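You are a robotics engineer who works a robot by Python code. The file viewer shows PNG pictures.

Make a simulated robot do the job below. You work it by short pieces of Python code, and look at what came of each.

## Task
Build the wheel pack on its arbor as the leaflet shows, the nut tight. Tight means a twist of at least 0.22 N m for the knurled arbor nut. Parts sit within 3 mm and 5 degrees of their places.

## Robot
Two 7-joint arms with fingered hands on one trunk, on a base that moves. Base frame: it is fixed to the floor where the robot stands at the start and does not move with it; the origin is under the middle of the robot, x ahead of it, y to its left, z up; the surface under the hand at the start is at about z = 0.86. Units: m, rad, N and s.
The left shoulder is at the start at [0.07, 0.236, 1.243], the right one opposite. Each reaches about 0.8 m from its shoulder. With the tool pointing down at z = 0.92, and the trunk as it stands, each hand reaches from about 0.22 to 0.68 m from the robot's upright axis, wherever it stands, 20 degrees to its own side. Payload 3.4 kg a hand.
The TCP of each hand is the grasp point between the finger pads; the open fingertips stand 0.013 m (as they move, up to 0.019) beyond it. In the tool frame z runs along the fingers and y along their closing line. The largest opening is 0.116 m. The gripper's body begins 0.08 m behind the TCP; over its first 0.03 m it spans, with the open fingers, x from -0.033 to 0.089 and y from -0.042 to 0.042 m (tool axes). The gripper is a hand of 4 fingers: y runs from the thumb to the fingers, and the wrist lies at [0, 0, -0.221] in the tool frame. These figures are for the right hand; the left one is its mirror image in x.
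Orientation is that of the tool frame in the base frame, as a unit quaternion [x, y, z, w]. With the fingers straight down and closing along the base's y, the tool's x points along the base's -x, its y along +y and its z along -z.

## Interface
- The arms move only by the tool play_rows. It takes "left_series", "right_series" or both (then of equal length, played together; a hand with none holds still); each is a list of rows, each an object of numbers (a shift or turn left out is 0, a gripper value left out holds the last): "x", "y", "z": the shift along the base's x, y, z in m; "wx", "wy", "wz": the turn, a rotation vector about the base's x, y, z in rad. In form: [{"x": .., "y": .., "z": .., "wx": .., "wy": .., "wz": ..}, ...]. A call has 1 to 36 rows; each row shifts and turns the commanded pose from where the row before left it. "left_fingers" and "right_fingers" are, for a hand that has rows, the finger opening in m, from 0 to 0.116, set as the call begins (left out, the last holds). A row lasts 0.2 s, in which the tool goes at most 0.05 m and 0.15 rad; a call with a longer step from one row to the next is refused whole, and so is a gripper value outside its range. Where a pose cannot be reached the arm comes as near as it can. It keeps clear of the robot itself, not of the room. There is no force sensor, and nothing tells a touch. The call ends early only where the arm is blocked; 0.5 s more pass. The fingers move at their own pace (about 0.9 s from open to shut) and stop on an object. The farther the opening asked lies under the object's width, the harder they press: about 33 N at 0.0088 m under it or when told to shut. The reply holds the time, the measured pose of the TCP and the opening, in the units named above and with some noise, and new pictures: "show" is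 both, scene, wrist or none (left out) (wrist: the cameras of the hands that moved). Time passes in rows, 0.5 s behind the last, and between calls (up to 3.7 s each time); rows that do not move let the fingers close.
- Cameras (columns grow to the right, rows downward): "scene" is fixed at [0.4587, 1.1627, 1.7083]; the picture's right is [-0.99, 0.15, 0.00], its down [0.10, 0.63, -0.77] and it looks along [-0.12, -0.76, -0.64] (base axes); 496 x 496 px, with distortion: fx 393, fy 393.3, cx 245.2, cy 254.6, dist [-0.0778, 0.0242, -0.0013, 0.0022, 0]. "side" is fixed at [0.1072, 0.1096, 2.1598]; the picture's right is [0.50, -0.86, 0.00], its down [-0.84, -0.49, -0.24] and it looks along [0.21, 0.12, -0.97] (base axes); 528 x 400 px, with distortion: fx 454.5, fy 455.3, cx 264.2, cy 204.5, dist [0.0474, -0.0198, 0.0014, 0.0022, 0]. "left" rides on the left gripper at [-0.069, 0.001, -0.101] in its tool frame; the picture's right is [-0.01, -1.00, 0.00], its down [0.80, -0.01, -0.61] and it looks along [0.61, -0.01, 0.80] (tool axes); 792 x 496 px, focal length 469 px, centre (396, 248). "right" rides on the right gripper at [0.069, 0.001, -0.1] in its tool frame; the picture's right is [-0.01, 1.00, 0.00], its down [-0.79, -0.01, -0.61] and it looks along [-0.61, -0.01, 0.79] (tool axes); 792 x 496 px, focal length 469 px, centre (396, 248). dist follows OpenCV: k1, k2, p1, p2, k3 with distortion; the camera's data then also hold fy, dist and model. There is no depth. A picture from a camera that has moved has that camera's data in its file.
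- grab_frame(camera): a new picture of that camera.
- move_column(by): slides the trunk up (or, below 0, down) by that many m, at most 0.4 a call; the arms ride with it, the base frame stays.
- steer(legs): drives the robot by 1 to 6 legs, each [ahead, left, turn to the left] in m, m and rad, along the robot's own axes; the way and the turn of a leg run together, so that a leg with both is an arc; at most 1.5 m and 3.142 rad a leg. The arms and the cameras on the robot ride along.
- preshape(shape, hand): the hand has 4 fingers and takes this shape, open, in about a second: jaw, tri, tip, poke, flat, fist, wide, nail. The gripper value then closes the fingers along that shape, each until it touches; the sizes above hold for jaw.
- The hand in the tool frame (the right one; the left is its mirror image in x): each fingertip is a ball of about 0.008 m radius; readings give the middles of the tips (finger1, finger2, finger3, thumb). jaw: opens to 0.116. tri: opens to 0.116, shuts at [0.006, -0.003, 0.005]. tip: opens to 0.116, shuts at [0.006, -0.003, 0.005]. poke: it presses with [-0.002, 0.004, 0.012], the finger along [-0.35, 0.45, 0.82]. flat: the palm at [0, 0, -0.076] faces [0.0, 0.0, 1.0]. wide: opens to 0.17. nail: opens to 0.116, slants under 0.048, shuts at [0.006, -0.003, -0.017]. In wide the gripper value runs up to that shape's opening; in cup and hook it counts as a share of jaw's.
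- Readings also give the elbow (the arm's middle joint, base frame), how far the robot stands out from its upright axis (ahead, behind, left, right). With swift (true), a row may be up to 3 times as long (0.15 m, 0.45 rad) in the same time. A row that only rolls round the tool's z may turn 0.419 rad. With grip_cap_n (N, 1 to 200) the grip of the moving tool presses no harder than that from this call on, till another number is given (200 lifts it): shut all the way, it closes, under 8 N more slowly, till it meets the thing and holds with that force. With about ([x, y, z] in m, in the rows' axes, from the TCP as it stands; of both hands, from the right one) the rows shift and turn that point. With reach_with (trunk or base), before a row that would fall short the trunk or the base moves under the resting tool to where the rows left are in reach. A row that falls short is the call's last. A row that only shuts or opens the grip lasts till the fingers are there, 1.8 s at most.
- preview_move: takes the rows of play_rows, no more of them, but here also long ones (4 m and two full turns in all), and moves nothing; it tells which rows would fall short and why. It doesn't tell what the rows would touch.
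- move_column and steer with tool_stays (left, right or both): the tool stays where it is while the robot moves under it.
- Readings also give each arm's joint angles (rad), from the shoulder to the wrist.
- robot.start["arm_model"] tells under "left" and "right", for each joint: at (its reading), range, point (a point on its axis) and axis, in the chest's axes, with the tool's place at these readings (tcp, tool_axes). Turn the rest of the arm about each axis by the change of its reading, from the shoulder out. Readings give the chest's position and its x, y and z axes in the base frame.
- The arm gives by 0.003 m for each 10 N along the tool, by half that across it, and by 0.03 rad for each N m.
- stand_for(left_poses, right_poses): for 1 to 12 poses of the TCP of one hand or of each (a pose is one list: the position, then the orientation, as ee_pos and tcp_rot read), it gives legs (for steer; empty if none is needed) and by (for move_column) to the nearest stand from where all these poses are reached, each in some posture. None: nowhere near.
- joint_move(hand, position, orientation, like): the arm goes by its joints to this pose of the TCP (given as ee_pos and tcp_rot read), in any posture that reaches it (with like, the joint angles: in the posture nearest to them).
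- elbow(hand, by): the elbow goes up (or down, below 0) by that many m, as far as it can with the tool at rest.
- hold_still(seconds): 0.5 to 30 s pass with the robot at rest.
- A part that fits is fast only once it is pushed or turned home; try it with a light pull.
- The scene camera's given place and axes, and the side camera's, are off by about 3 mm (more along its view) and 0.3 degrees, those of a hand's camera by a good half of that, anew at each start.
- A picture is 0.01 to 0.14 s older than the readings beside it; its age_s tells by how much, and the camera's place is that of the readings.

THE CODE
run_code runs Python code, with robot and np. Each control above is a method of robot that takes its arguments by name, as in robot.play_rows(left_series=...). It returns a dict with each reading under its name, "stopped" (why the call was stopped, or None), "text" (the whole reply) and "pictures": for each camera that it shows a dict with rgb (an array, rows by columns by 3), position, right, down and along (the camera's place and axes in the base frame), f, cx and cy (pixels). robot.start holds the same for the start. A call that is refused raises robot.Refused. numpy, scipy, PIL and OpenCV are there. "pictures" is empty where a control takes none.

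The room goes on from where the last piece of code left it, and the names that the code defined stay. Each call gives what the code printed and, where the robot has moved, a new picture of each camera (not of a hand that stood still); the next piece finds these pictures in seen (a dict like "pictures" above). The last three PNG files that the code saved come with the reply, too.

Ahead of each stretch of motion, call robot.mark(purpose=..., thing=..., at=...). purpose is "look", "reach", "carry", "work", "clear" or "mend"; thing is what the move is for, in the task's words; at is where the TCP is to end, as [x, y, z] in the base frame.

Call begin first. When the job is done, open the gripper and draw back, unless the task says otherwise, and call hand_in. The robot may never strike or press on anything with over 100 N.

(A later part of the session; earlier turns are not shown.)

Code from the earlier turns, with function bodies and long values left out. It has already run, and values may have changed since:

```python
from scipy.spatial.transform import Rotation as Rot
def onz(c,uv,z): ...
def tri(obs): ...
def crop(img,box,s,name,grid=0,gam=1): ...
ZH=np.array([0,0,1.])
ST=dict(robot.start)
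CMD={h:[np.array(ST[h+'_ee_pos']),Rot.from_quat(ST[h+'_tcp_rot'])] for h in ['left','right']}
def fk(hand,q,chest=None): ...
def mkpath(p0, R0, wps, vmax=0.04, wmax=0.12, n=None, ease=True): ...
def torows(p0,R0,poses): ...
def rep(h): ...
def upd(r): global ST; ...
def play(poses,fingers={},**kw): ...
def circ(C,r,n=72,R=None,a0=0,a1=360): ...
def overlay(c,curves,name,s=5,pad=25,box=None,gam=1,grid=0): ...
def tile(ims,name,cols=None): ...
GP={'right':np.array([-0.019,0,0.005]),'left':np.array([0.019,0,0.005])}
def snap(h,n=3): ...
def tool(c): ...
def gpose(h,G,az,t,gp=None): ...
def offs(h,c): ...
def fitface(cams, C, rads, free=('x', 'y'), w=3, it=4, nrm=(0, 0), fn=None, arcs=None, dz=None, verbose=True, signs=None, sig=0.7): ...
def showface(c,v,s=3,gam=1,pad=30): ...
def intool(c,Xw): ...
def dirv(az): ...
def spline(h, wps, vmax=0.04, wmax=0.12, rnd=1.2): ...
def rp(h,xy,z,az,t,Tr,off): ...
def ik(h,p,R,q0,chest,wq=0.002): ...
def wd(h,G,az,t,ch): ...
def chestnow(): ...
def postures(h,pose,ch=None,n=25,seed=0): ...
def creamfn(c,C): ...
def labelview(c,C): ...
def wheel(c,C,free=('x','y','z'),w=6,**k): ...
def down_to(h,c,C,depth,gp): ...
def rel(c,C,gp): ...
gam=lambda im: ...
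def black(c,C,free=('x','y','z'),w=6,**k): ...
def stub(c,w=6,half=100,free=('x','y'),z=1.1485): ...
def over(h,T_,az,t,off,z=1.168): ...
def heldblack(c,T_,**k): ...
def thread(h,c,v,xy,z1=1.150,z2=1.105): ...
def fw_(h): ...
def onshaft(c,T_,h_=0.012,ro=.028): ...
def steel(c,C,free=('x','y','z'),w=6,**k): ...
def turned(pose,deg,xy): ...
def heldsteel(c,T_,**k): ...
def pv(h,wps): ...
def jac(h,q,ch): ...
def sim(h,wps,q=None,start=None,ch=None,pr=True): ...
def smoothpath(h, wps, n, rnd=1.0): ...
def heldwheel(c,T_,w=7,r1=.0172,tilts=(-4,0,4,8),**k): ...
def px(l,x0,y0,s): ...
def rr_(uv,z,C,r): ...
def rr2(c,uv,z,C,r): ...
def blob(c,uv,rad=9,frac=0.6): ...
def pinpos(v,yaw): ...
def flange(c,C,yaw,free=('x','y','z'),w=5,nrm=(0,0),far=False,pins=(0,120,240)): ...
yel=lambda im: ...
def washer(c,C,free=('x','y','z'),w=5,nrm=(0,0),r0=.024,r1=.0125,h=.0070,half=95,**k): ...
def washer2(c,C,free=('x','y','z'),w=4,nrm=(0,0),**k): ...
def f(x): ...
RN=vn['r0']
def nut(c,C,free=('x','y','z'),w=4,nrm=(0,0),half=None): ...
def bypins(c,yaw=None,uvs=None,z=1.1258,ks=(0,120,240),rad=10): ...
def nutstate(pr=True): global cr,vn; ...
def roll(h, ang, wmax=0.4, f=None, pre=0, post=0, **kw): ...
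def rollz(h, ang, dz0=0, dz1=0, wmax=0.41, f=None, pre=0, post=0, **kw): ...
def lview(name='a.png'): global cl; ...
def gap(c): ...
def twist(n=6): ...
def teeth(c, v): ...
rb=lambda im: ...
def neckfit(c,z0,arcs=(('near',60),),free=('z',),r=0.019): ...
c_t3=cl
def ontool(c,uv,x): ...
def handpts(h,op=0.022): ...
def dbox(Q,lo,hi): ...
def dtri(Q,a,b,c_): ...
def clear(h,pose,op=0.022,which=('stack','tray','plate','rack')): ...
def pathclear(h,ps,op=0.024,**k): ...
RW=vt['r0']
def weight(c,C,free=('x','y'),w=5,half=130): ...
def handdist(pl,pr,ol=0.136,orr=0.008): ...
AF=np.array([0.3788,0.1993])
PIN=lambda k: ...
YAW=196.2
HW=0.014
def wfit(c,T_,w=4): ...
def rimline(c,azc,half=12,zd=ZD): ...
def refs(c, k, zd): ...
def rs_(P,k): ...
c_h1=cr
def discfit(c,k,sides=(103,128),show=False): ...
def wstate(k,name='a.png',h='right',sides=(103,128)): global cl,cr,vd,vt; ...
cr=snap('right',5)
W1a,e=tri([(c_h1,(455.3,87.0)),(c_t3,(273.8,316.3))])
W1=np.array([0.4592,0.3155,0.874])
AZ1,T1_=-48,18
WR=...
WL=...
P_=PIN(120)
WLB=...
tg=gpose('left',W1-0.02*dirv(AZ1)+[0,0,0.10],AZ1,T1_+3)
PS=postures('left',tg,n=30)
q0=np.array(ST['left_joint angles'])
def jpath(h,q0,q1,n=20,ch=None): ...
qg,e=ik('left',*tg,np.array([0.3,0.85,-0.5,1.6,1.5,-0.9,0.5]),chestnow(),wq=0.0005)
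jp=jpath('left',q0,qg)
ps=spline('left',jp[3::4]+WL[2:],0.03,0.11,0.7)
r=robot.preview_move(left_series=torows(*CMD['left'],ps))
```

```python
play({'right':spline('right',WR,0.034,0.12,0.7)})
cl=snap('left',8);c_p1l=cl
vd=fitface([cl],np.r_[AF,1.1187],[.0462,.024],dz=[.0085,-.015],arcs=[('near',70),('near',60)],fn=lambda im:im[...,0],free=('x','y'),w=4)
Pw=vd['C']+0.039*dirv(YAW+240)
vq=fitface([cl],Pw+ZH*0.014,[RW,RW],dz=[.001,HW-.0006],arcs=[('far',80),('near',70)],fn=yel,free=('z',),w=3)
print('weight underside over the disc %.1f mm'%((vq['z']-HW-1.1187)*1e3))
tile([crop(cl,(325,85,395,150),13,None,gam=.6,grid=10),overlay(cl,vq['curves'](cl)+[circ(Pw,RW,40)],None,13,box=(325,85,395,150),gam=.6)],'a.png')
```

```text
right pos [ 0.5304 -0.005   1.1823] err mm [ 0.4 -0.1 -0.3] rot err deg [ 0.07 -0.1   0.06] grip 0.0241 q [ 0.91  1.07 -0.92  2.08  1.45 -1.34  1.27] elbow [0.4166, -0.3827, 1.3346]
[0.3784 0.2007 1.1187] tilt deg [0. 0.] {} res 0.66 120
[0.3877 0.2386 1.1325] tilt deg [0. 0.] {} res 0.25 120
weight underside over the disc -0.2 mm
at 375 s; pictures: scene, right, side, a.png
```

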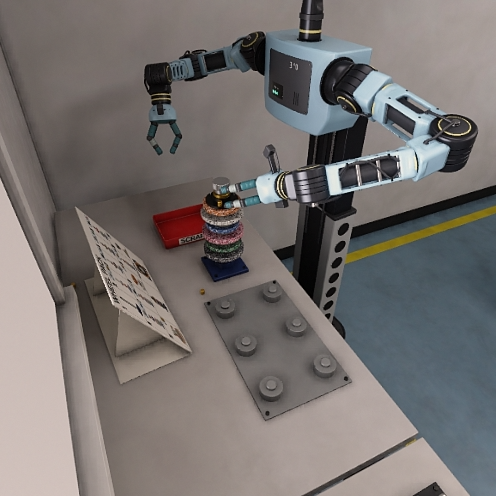

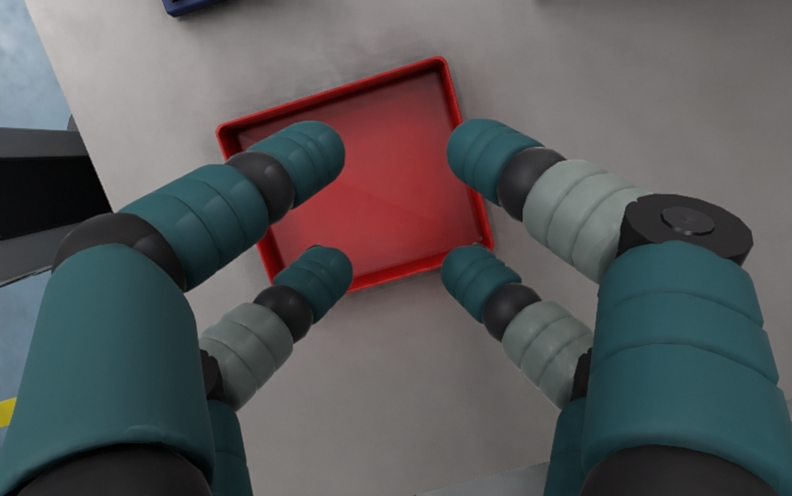

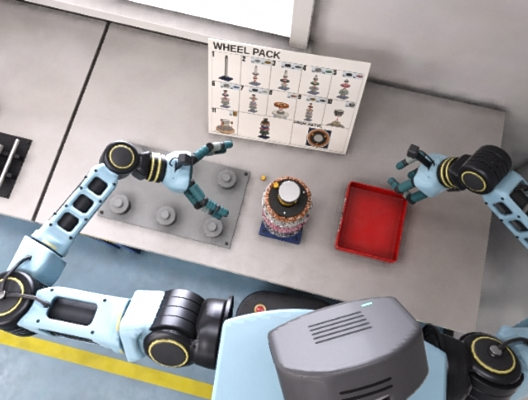

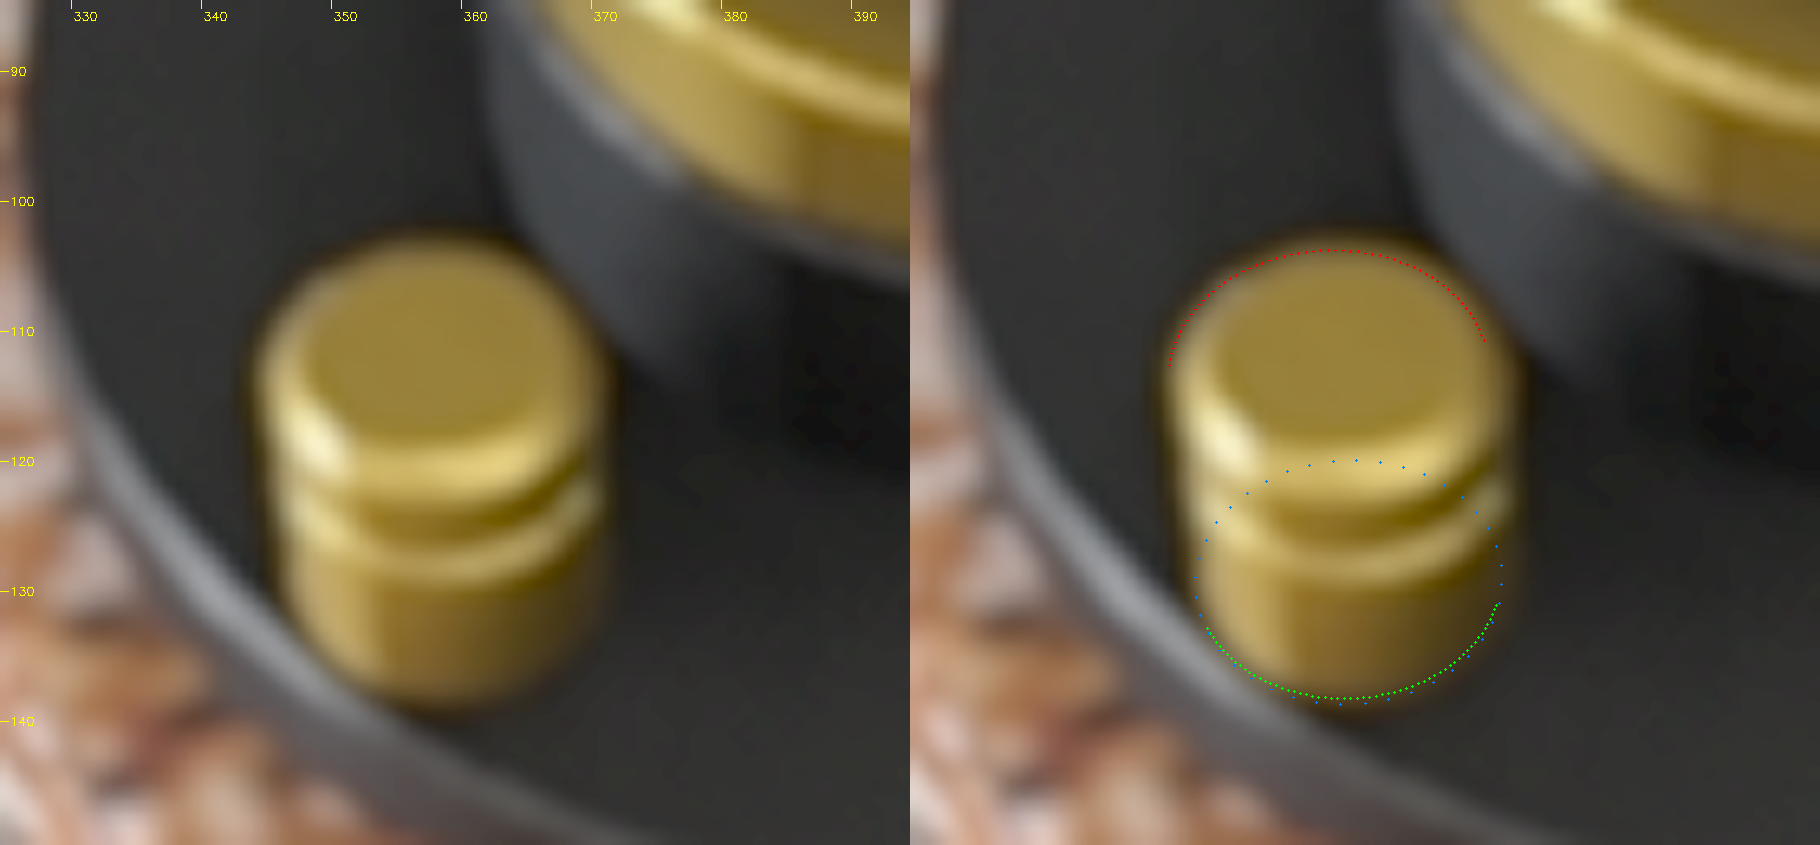

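```python
robot.mark(purpose='reach',thing='brass weight',at=WLB[0][0].tolist())
play({'left':mkpath(*CMD['left'],[jp[4]],vmax=0.03,wmax=0.1)},{'left':0.028})
q0=np.array(ST['left_joint angles']);jp2=jpath('left',q0,qg);r_=pathclear('left',jp2,0.03,which=('stack','rack','leaf'))
assert r_['stack'][0]>12 and ST['left_grip_width']<0.04
r=upd(robot.joint_move(hand='left',position=tg[0].tolist(),orientation=tg[1].as_quat().tolist(),like=qg.tolist()))
CMD['left']=list(tg);rep('left');print(ST['left_fingertips'])
cl=snap('left');offs('left',cl);vt=weight(cl,W1,w=8);print(vt['C']-W1)
tile([showface(cl,vt,8,pad=30,gam=.7)],'a.png')
```

```text
left pos [0.3151 0.3732 1.1562] err mm [-0.4 -1.1  1.4] rot err deg [-0.2  -0.24 -0.22] grip 0.0397 q [-0.77  1.43  0.43  1.93  2.38 -0.98  0.11] elbow [-0.0751, 0.4715, 1.3761]
least clearance mm (row): {'stack': (24.9, 19), 'rack': (88.9, 16), 'leaf': (126.5, 19)} of 20
left pos [0.4557 0.3174 0.9863] err mm [-0.8 -1.1  0.8] rot err deg [-0.26 -0.08 -0.04] grip 0.0278 q [ 0.53  0.63 -0.77  1.5   1.04 -1.25  0.85] elbow [0.0973, 0.4057, 1.2234]
[[-0.0184, 0.022, 0.0037], [0.0193, 0.0222, 0.0047], [0.019, -0.0215, 0.0042], [-0.0188, -0.0221, 0.0055]]
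left true-cmd mm [ 0.4 -2.  -0.3] deg [-0.02 -0.05  0.05]
[0.4595 0.3124 0.874 ] tilt deg [0. 0.] {} res 0.14 60
[ 0.0003 -0.0031  0.    ]
at 380 s; pictures: scene, left, side, a.png
```

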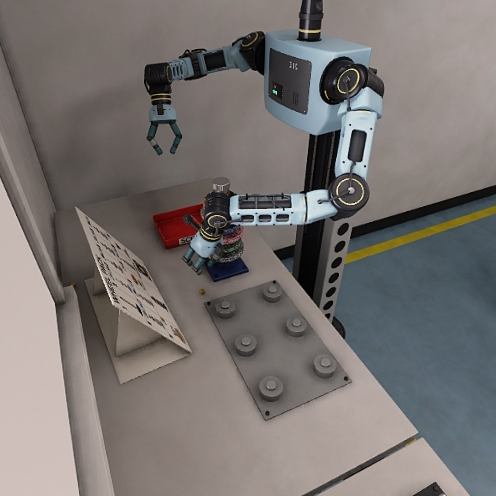

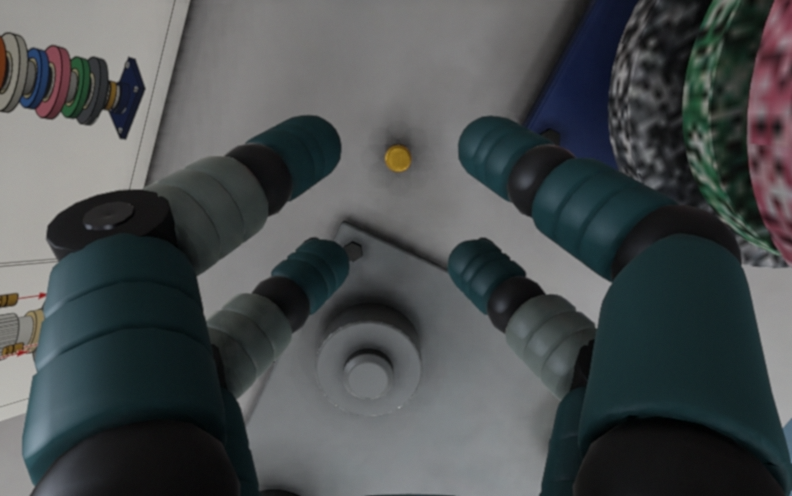

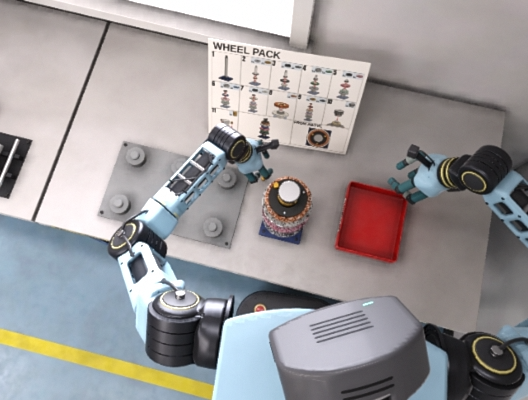

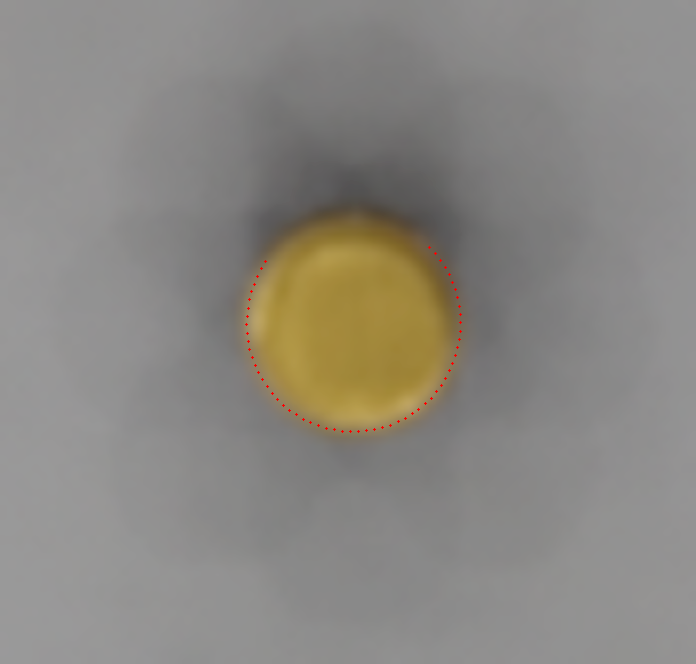

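```python
p,R=tool(cl);off=p-CMD['left'][0];W1=vt['C'].copy()
gq=gpose('left',W1-[0,0,0.0038],AZ1,T1_);gq=(gq[0]-off,gq[1])
ps=spline('left',[(gq[0]+[0,0,0.03],gq[1]),gq],0.018,0.05,0.8);pathclear('left',ps,0.028,which=('stack','rack','leaf'))
play({'left':ps},{'left':0.023})
cl=snap('left');offs('left',cl);vt=weight(cl,vt['C']);rel(cl,vt['C'],GP['left']);v_=weight(cl,vt['C'],('x','y','z'));print(np.array(ST['left_fingertips']))
w_=wfit(cl,vt['T'])
tile([showface(cl,w_,6,pad=70,gam=.7)],'a.png')
```

```text
least clearance mm (row): {'stack': (16.8, 5), 'rack': (16.9, 7), 'leaf': (69.1, 7)} of 8
left pos [0.4694 0.3014 0.8815] err mm [-0.7 -0.7  0.3] rot err deg [-0.04  0.   -0.05] grip 0.0222 q [ 0.55  0.39 -0.86  1.07  0.94 -1.06  0.71] elbow [0.1352, 0.3542, 1.2023]
left true-cmd mm [ 1.1 -0.8 -0.9] deg [ 0.15 -0.05 -0.04]
[0.4607 0.3121 0.874 ] tilt deg [0. 0.] {} res 0.29 60
part rel. to pinch: fwd 1.5  y -0.6  up 4.4 mm
[0.4579 0.3152 0.8652] tilt deg [0. 0.] {} res 0.24 60
[[-0.0182  0.0192  0.0036]
 [ 0.0189  0.0192  0.0036]
 [ 0.0189 -0.0193  0.0047]
 [-0.0184 -0.0192  0.0055]]
weight top [0.4607 0.3121 0.874 ] bottom [0.4604 0.3127 0.86  ] bottom vs top: fwd -0.65, y 0.16 mm T [16.24 -0.59  1.32] res 0.02 0.24
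at 382 s; pictures: scene, left, side, a.png
```

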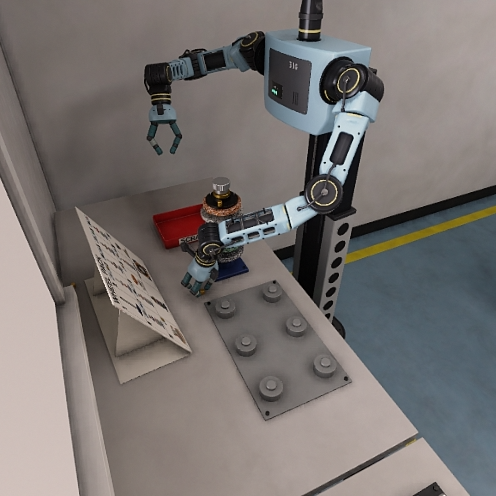

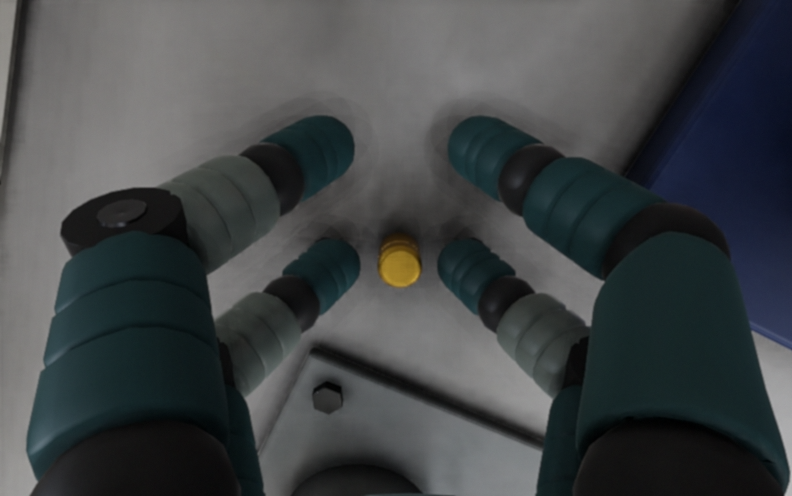

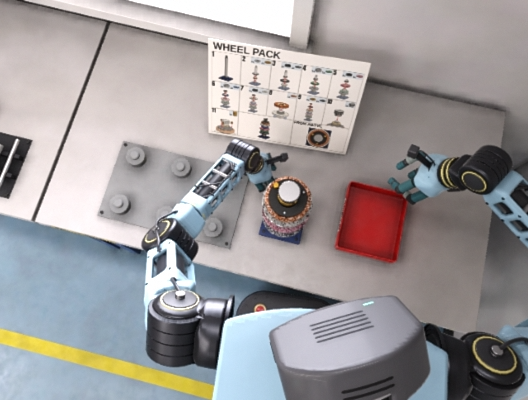

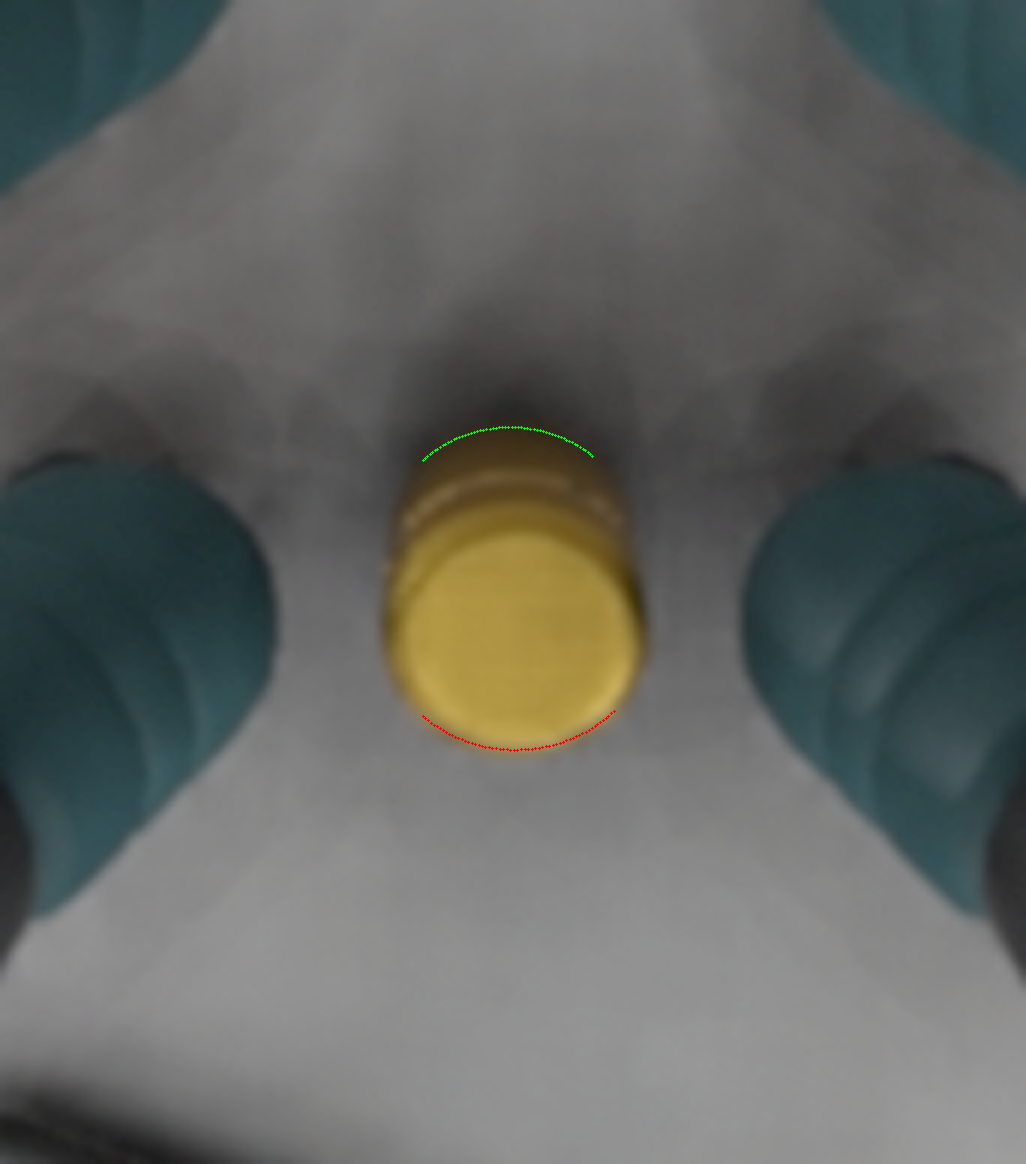

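```python
gq=down_to('left',cl,vt['C']+0.0002*fw_('left'),0.0047,GP['left'])
play({'left':[gq]})
cl=snap('left');vt=wfit(cl,intool(cl,vt['C']));rel(cl,vt['C'],GP['left'])
play({'left':[gq]*3},{'left':0.003},grip_cap_n=14)
cl=snap('left');vt=wfit(cl,vt['T']);rel(cl,vt['C'],GP['left']);print(np.array(ST['left_fingertips']));im1=showface(cl,vt,6,pad=50,gam=.7);ZB1=vt['B'][2]
robot.mark(purpose='carry',thing='brass weight',at=gpose('left',PIN(120),-44,T1_)[0].tolist())
play({'left':mkpath(*CMD['left'],[(CMD['left'][0]+[0,0,0.02],None)],vmax=0.007)})
cl=snap('left');vt=wfit(cl,vt['T']);rel(cl,vt['C'],GP['left']);print(np.array(ST['left_fingertips']))
tile([im1,showface(cl,vt,6,pad=50,gam=.7)],'a.png')
```

```text
left pos [0.47   0.3015 0.8804] err mm [-0.8  1.  -0.4] rot err deg [ 0.06  0.22 -0.02] grip 0.0222 q [ 0.56  0.39 -0.86  1.06  0.94 -1.06  0.71] elbow [0.1348, 0.3566, 1.2007]
weight top [0.4605 0.3119 0.874 ] bottom [0.4602 0.3124 0.86  ] bottom vs top: fwd -0.54, y 0.07 mm T [16.86 -0.6   0.84] res 0.03 0.24
part rel. to pinch: fwd 0.8  y -0.6  up 4.6 mm
left pos [0.4703 0.3013 0.88  ] err mm [-0.5  0.8 -0.8] rot err deg [ 0.06  0.22 -0.02] grip 0.0022 q [ 0.56  0.39 -0.86  1.06  0.94 -1.06  0.71] elbow [0.1402, 0.3535, 1.1977]
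weight top [0.4608 0.3135 0.8736] bottom [0.4607 0.3137 0.8596] bottom vs top: fwd -0.24, y 0.02 mm T [18.16  0.55  0.42] res 0.08 0.01
part rel. to pinch: fwd -0.6  y 0.6  up 4.6 mm
[[-0.0188  0.0073  0.0041]
 [ 0.0191  0.0115  0.0038]
 [ 0.0187 -0.0114  0.0045]
 [-0.0185 -0.0039  0.003 ]]
left pos [0.4719 0.3005 0.9009] err mm [1.1 0.  0.1] rot err deg [-0.02 -0.01 -0.15] grip 0.0022 q [ 0.55  0.43 -0.85  1.16  0.93 -1.11  0.76] elbow [0.1314, 0.3639, 1.2019]
weight top [0.4597 0.3134 0.8931] bottom [0.4595 0.3139 0.8791] bottom vs top: fwd -0.53, y 0.08 mm T [18.08  0.47  0.45] res 0.00 0.01
part rel. to pinch: fwd -0.5  y 0.5  up 4.6 mm
[[-0.0188  0.0073  0.0041]
 [ 0.0191  0.0115  0.0038]
 [ 0.0187 -0.0114  0.0045]
 [-0.0185 -0.0039  0.003 ]]
at 386 s; pictures: scene, left, side, a.png
```

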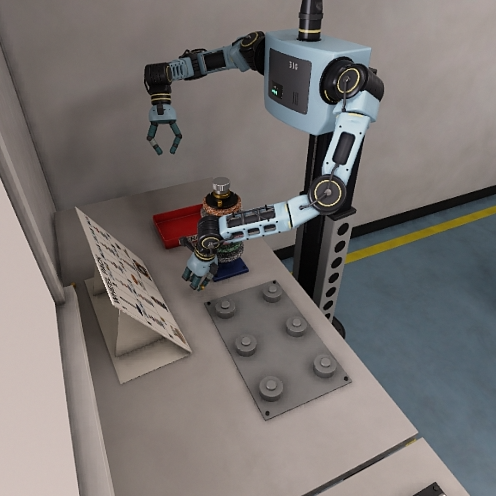

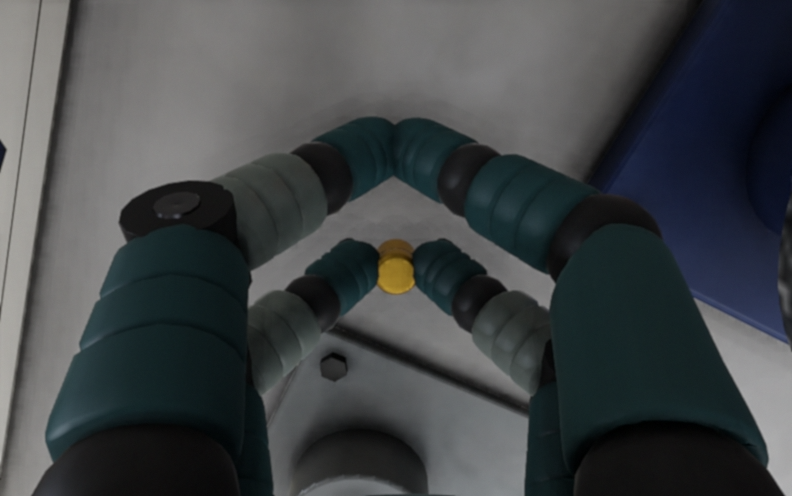

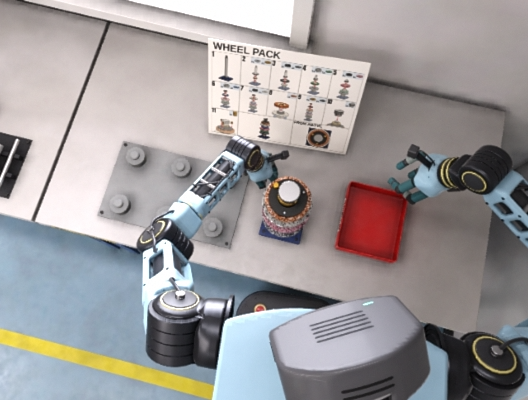

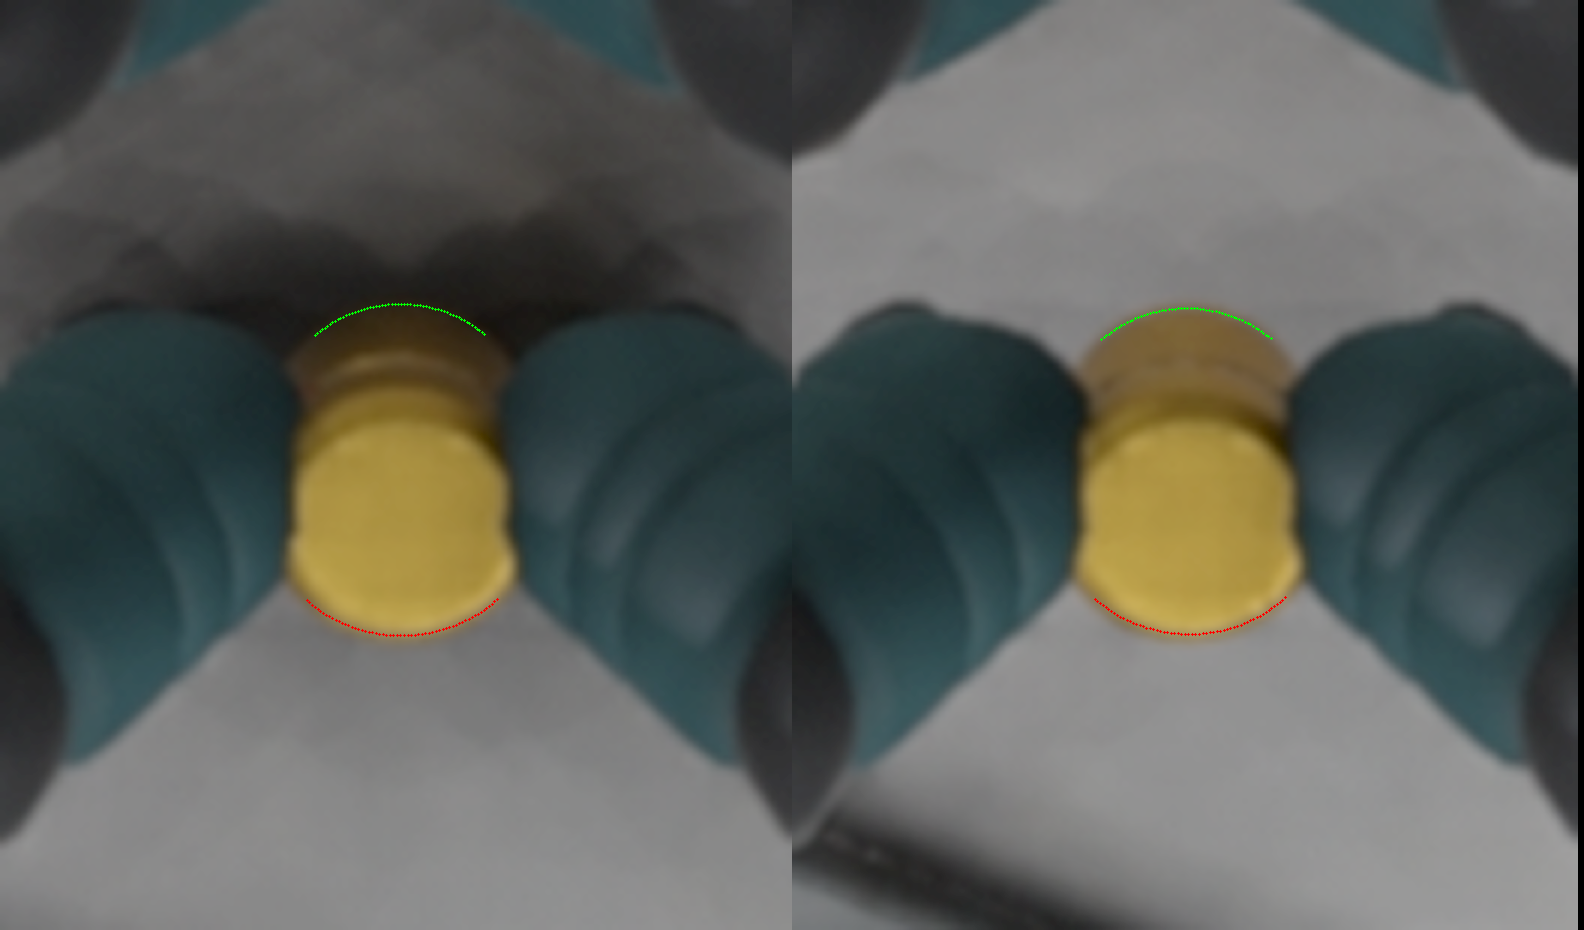

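```python
Tg=vt['T'].copy();P_=PIN(120);AZ=YAW+120-360;offL2=np.array([0.0003,-0.0005,-0.0005])
WL=[rp('left',[0.466,0.315],1.02,AZ1,T1_,Tg,offL2),rp('left',[0.464,0.295],1.175,AZ1,T1_,Tg,offL2),rp('left',[0.435,0.215],1.215,-45,T1_,Tg,offL2),rp('left',P_+0.002*dirv(AZ),1.205,AZ,T1_,Tg,offL2),rp('left',P_+0.002*dirv(AZ),1.164,AZ,T1_,Tg,offL2)]
GE=rp('left',P_,1.1325,AZ,T1_,Tg,offL2)
ps=spline('left',WL,0.03,0.12,0.8);r_=pathclear('left',ps,0.008,which=('stack',));print(clear('left',GE,0.008,which=('side',)),min(handdist(p,CMD['right'],0.008,0.024) for p in ps+[GE]))
print([round(float(np.linalg.norm((p+R.apply(Tg))[:2]-AF)),3) for p,R in ps],[round(float((p+R.apply(Tg))[2]),3) for p,R in ps])
sim('left',WL+[GE])
if r_['stack'][0]>8 and pv('left',ps[::2]+[ps[-1],GE]):
    play({'left':ps})
    cl=snap('left',6);offs('left',cl);c_h2=cl
    vt=wfit(cl,Tg)
    crop(cl,(260,170,540,470),4,'a.png',grid=20,gam=0.6)
```

```text
least clearance mm (row): {'stack': (7.5, 16)} of 17
{'nut': np.float64(5.7)} 0.10389956858587054
[0.141, 0.142, 0.143, 0.144, 0.144, 0.141, 0.138, 0.134, 0.131, 0.124, 0.102, 0.078, 0.058, 0.042, 0.04, 0.04, 0.04] [0.91, 0.94, 0.97, 0.999, 1.029, 1.059, 1.089, 1.118, 1.148, 1.174, 1.189, 1.202, 1.212, 1.21, 1.197, 1.175, 1.164]
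[0.477 0.303 1.027] [ 0.64  0.56 -0.78  1.51  0.99 -1.4   0.93] err 0.0001 elbow [0.13 0.4  1.23]
[0.475 0.283 1.182] [ 0.85  0.56 -0.68  1.74  1.13 -1.75  1.15] err 0.0001 elbow [0.16 0.41 1.27]
[0.446 0.203 1.222] [ 0.88  0.46 -0.72  1.96  1.11 -1.87  1.48] err 0.0001 elbow [0.18 0.39 1.27]
[0.42  0.159 1.212] [ 0.83  0.41 -0.79  2.08  1.06 -1.89  1.64] err 0.0001 elbow [0.18 0.38 1.25]
[0.42  0.159 1.171] [ 0.75  0.45 -0.84  2.08  0.98 -1.79  1.59] err 0.0001 elbow [0.16 0.38 1.24]
[0.418 0.161 1.139] [ 0.69  0.48 -0.87  2.06  0.93 -1.71  1.56] err 0.0001 elbow [0.15 0.38 1.23]
at 386 s; pictures: none, as the robot has not moved
```

```python
if pv('left',ps[::2]+[ps[-1],GE]):
    play({'left':ps})
    cl=snap('left',6);offs('left',cl);c_h2=cl
    vt=wfit(cl,Tg)
    crop(cl,(260,170,540,470),4,'a.png',grid=20,gam=0.6)
```

```text
left every row is in reach
left pos [0.4199 0.1597 1.1703] err mm [-0.   0.3 -0.2] rot err deg [ 0.21  0.05 -0.17] grip 0.0022 q [ 0.86  0.52 -0.95  2.08  1.07 -1.7   1.66] elbow [0.1661, 0.4035, 1.261]
left true-cmd mm [0.6 0.6 0.4] deg [ 0.36  0.07 -0.17]
weight top [0.4087 0.1722 1.165 ] bottom [0.4087 0.1725 1.151 ] bottom vs top: fwd -0.15, y 0.19 mm T [17.97  0.47  0.48] res 0.19 0.24
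at 390 s; pictures: scene, left, side, a.png
```

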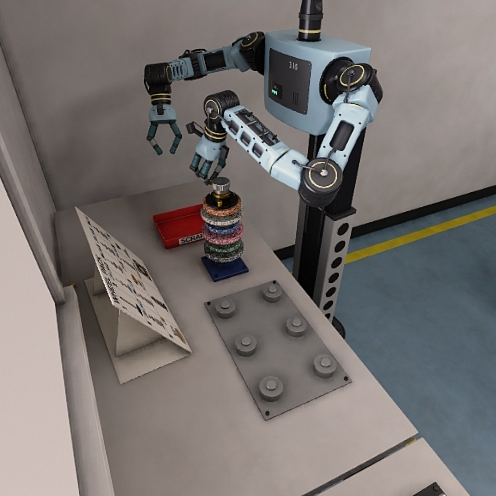

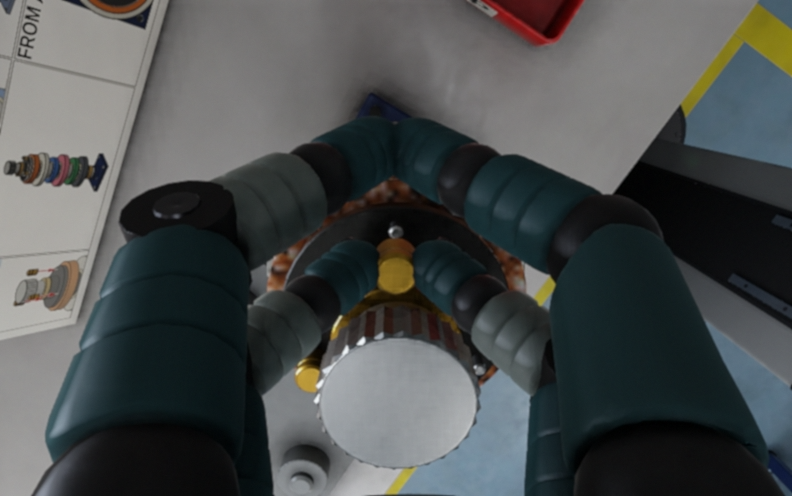

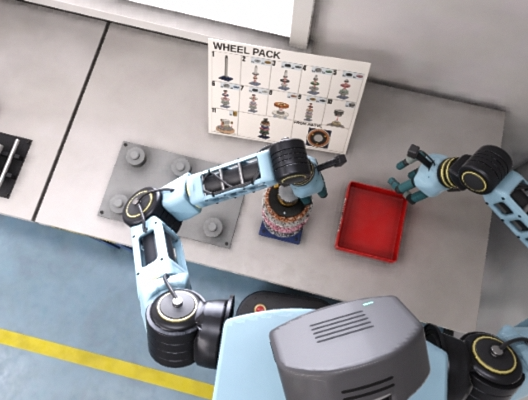

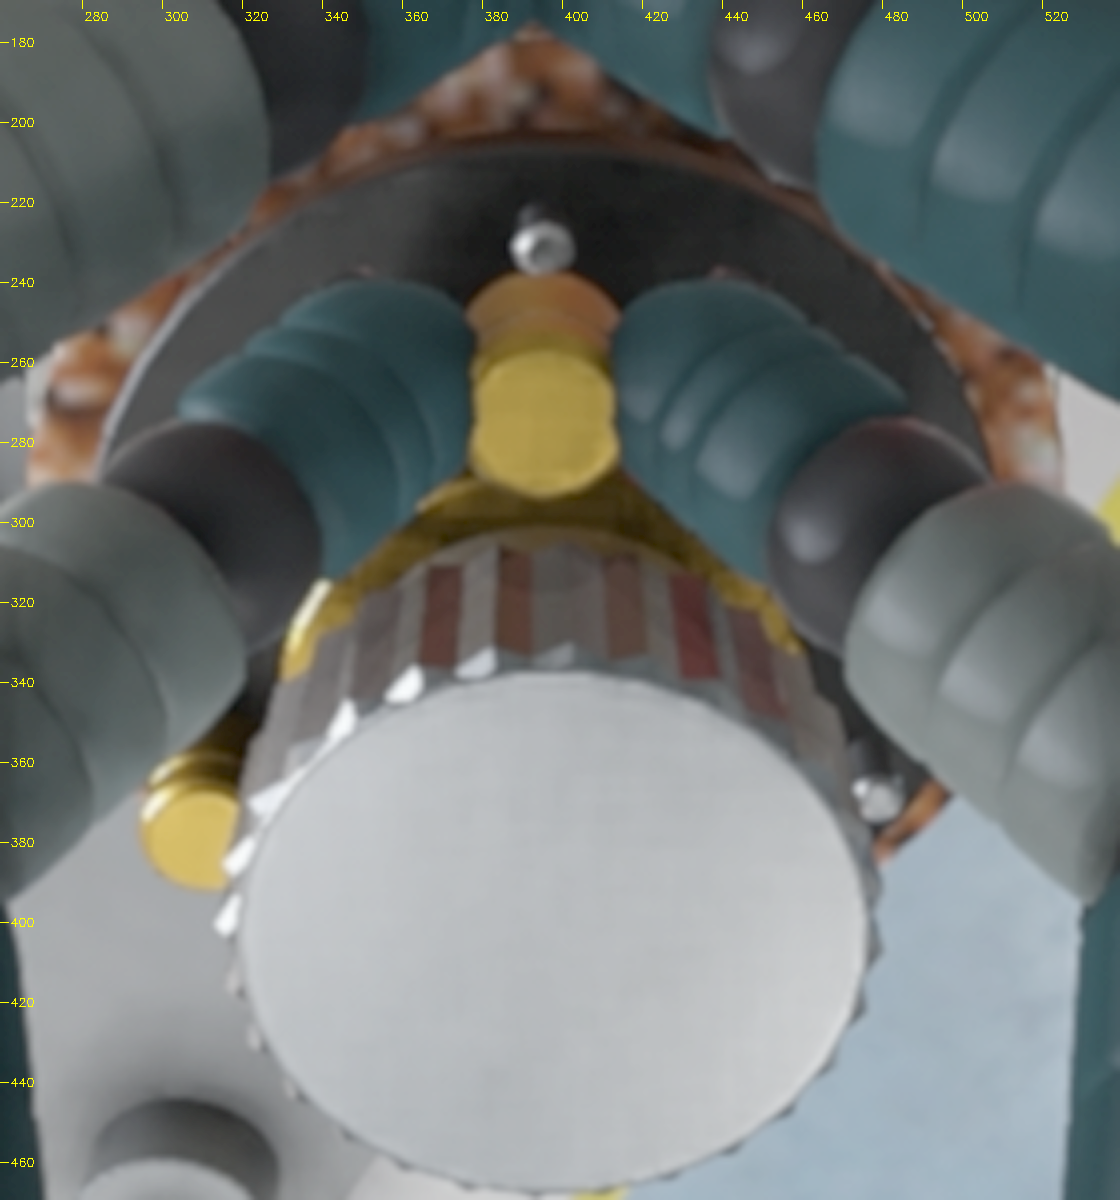

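```python
def nutref(c,half=None,C=None):
    return fitface([c],np.r_[AF,1.173] if C is None else C,[RN],arcs=[None if half is None else ('near',half)],free=('x','y','z'),w=5)
def rel2(Pq,vn,k): d=np.array(Pq)-vn['C'];return np.round([d@dirv(YAW+k)*1e3,d@dirv(YAW+k+90)*1e3,d[2]*1e3],2)
vn=nutref(cl);vn_h=nutref(cl,110)
vd=fitface([cl],np.r_[AF,1.1187],[.0462,.0462],dz=[.0007,.0007],arcs=[(AZ+50,AZ+78),(AZ-78,AZ-50)],fn=lambda im:im[...,0],free=('x','y','z'),w=4)
for zz in (1.125,1.126,1.127): print(zz,rel2(onz(cl,(394.6,231.4),zz),vn,120),rel2(onz(cl,(478.8,369.6),zz),vn,0))
print('weight',rel2(vt['B'],vn,120),rel2(vt['C'],vn,120))
overlay(cl,vn['curves'](cl)+vd['curves'](cl)+vt['curves'](cl),'a.png',4,box=(260,170,540,470),gam=.6);
```

```text
[0.3786 0.2001 1.1708] tilt deg [0. 0.] {} res 0.27 60
[0.3785 0.2002 1.1705] tilt deg [0. 0.] {} res 0.24 60
[0.3797 0.1991 1.1206] tilt deg [0. 0.] {} res 0.24 120
1.125 [ 40.48   1.05 -45.77] [ 38.3    0.61 -45.77]
1.126 [ 40.81   1.05 -44.77] [ 37.77   1.1  -44.77]
1.127 [ 41.14   1.05 -43.77] [ 37.24   1.59 -43.77]
weight [ 40.83   0.91 -19.81] [40.98  0.67 -5.81]
at 390 s; pictures: a.png
```

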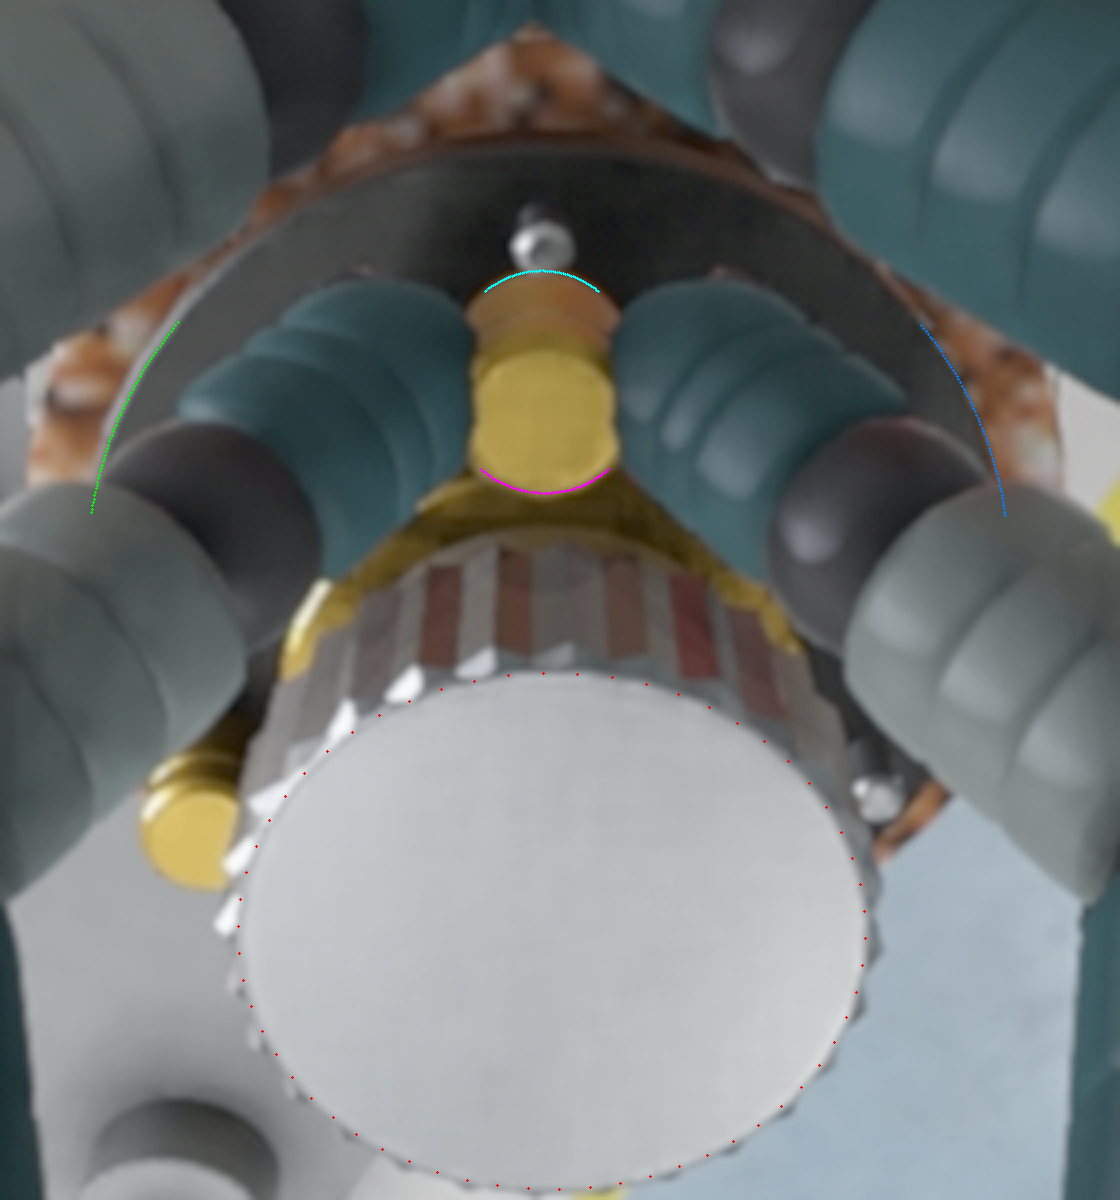

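```python
vn=fitface([cl],np.r_[AF,1.1728],[RN],free=('x','y','r0'),w=5);RNL=vn['r0']
def nutref(c,half=None,r=RN,w=5):
    return fitface([c],np.r_[AF,1.173],[r],arcs=[None if half is None else ('near',half)],free=('x','y','z'),w=w)
vn=nutref(cl,115,RNL);PINREL=rel2(onz(cl,(394.6,231.4),1.126),vn,120);print('pin',PINREL,'weight',rel2(vt['B'],vn,120))
play({'left':mkpath(*CMD['left'],[(CMD['left'][0]+[0,0,-0.0215]+0.0001*dirv(AZ+90),None)],vmax=0.008)})
cl=snap('left',6);offs('left',cl);vt=wfit(cl,vt['T']);vn=nutref(cl,115,RNL,7);WREL=rel2(vt['B'],vn,120);print('pin',PINREL,'weight',WREL)
overlay(cl,vn['curves'](cl)+vt['curves'](cl),'a.png',4,box=(260,190,540,496),gam=.6);
```

```text
[0.3798 0.199  1.1728] tilt deg [0. 0.] {'r0': 0.0232} res 0.26 60
[0.3798 0.199  1.1727] tilt deg [0. 0.] {} res 0.25 60
pin [ 39.21   1.05 -46.7 ] weight [ 39.24   0.91 -21.74]
left pos [0.4184 0.1599 1.1482] err mm [-1.6  0.4 -0.8] rot err deg [ 0.21  0.05 -0.17] grip 0.0022 q [ 0.82  0.54 -0.98  2.07  1.03 -1.66  1.64] elbow [0.1594, 0.4022, 1.2569]
left true-cmd mm [ 1.2 -1.2 -0.8] deg [ 0.34  0.03 -0.14]
weight top [0.409  0.171  1.1423] bottom [0.4094 0.1707 1.1283] bottom vs top: fwd 0.52, y 0.03 mm T [18.53  0.63  0.31] res 0.01 0.00
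[0.382  0.1967 1.1736] tilt deg [0. 0.] {} res 0.37 60
pin [ 39.21   1.05 -46.7 ] weight [ 37.86   0.19 -45.32]
at 391 s; pictures: scene, left, side, a.png
```

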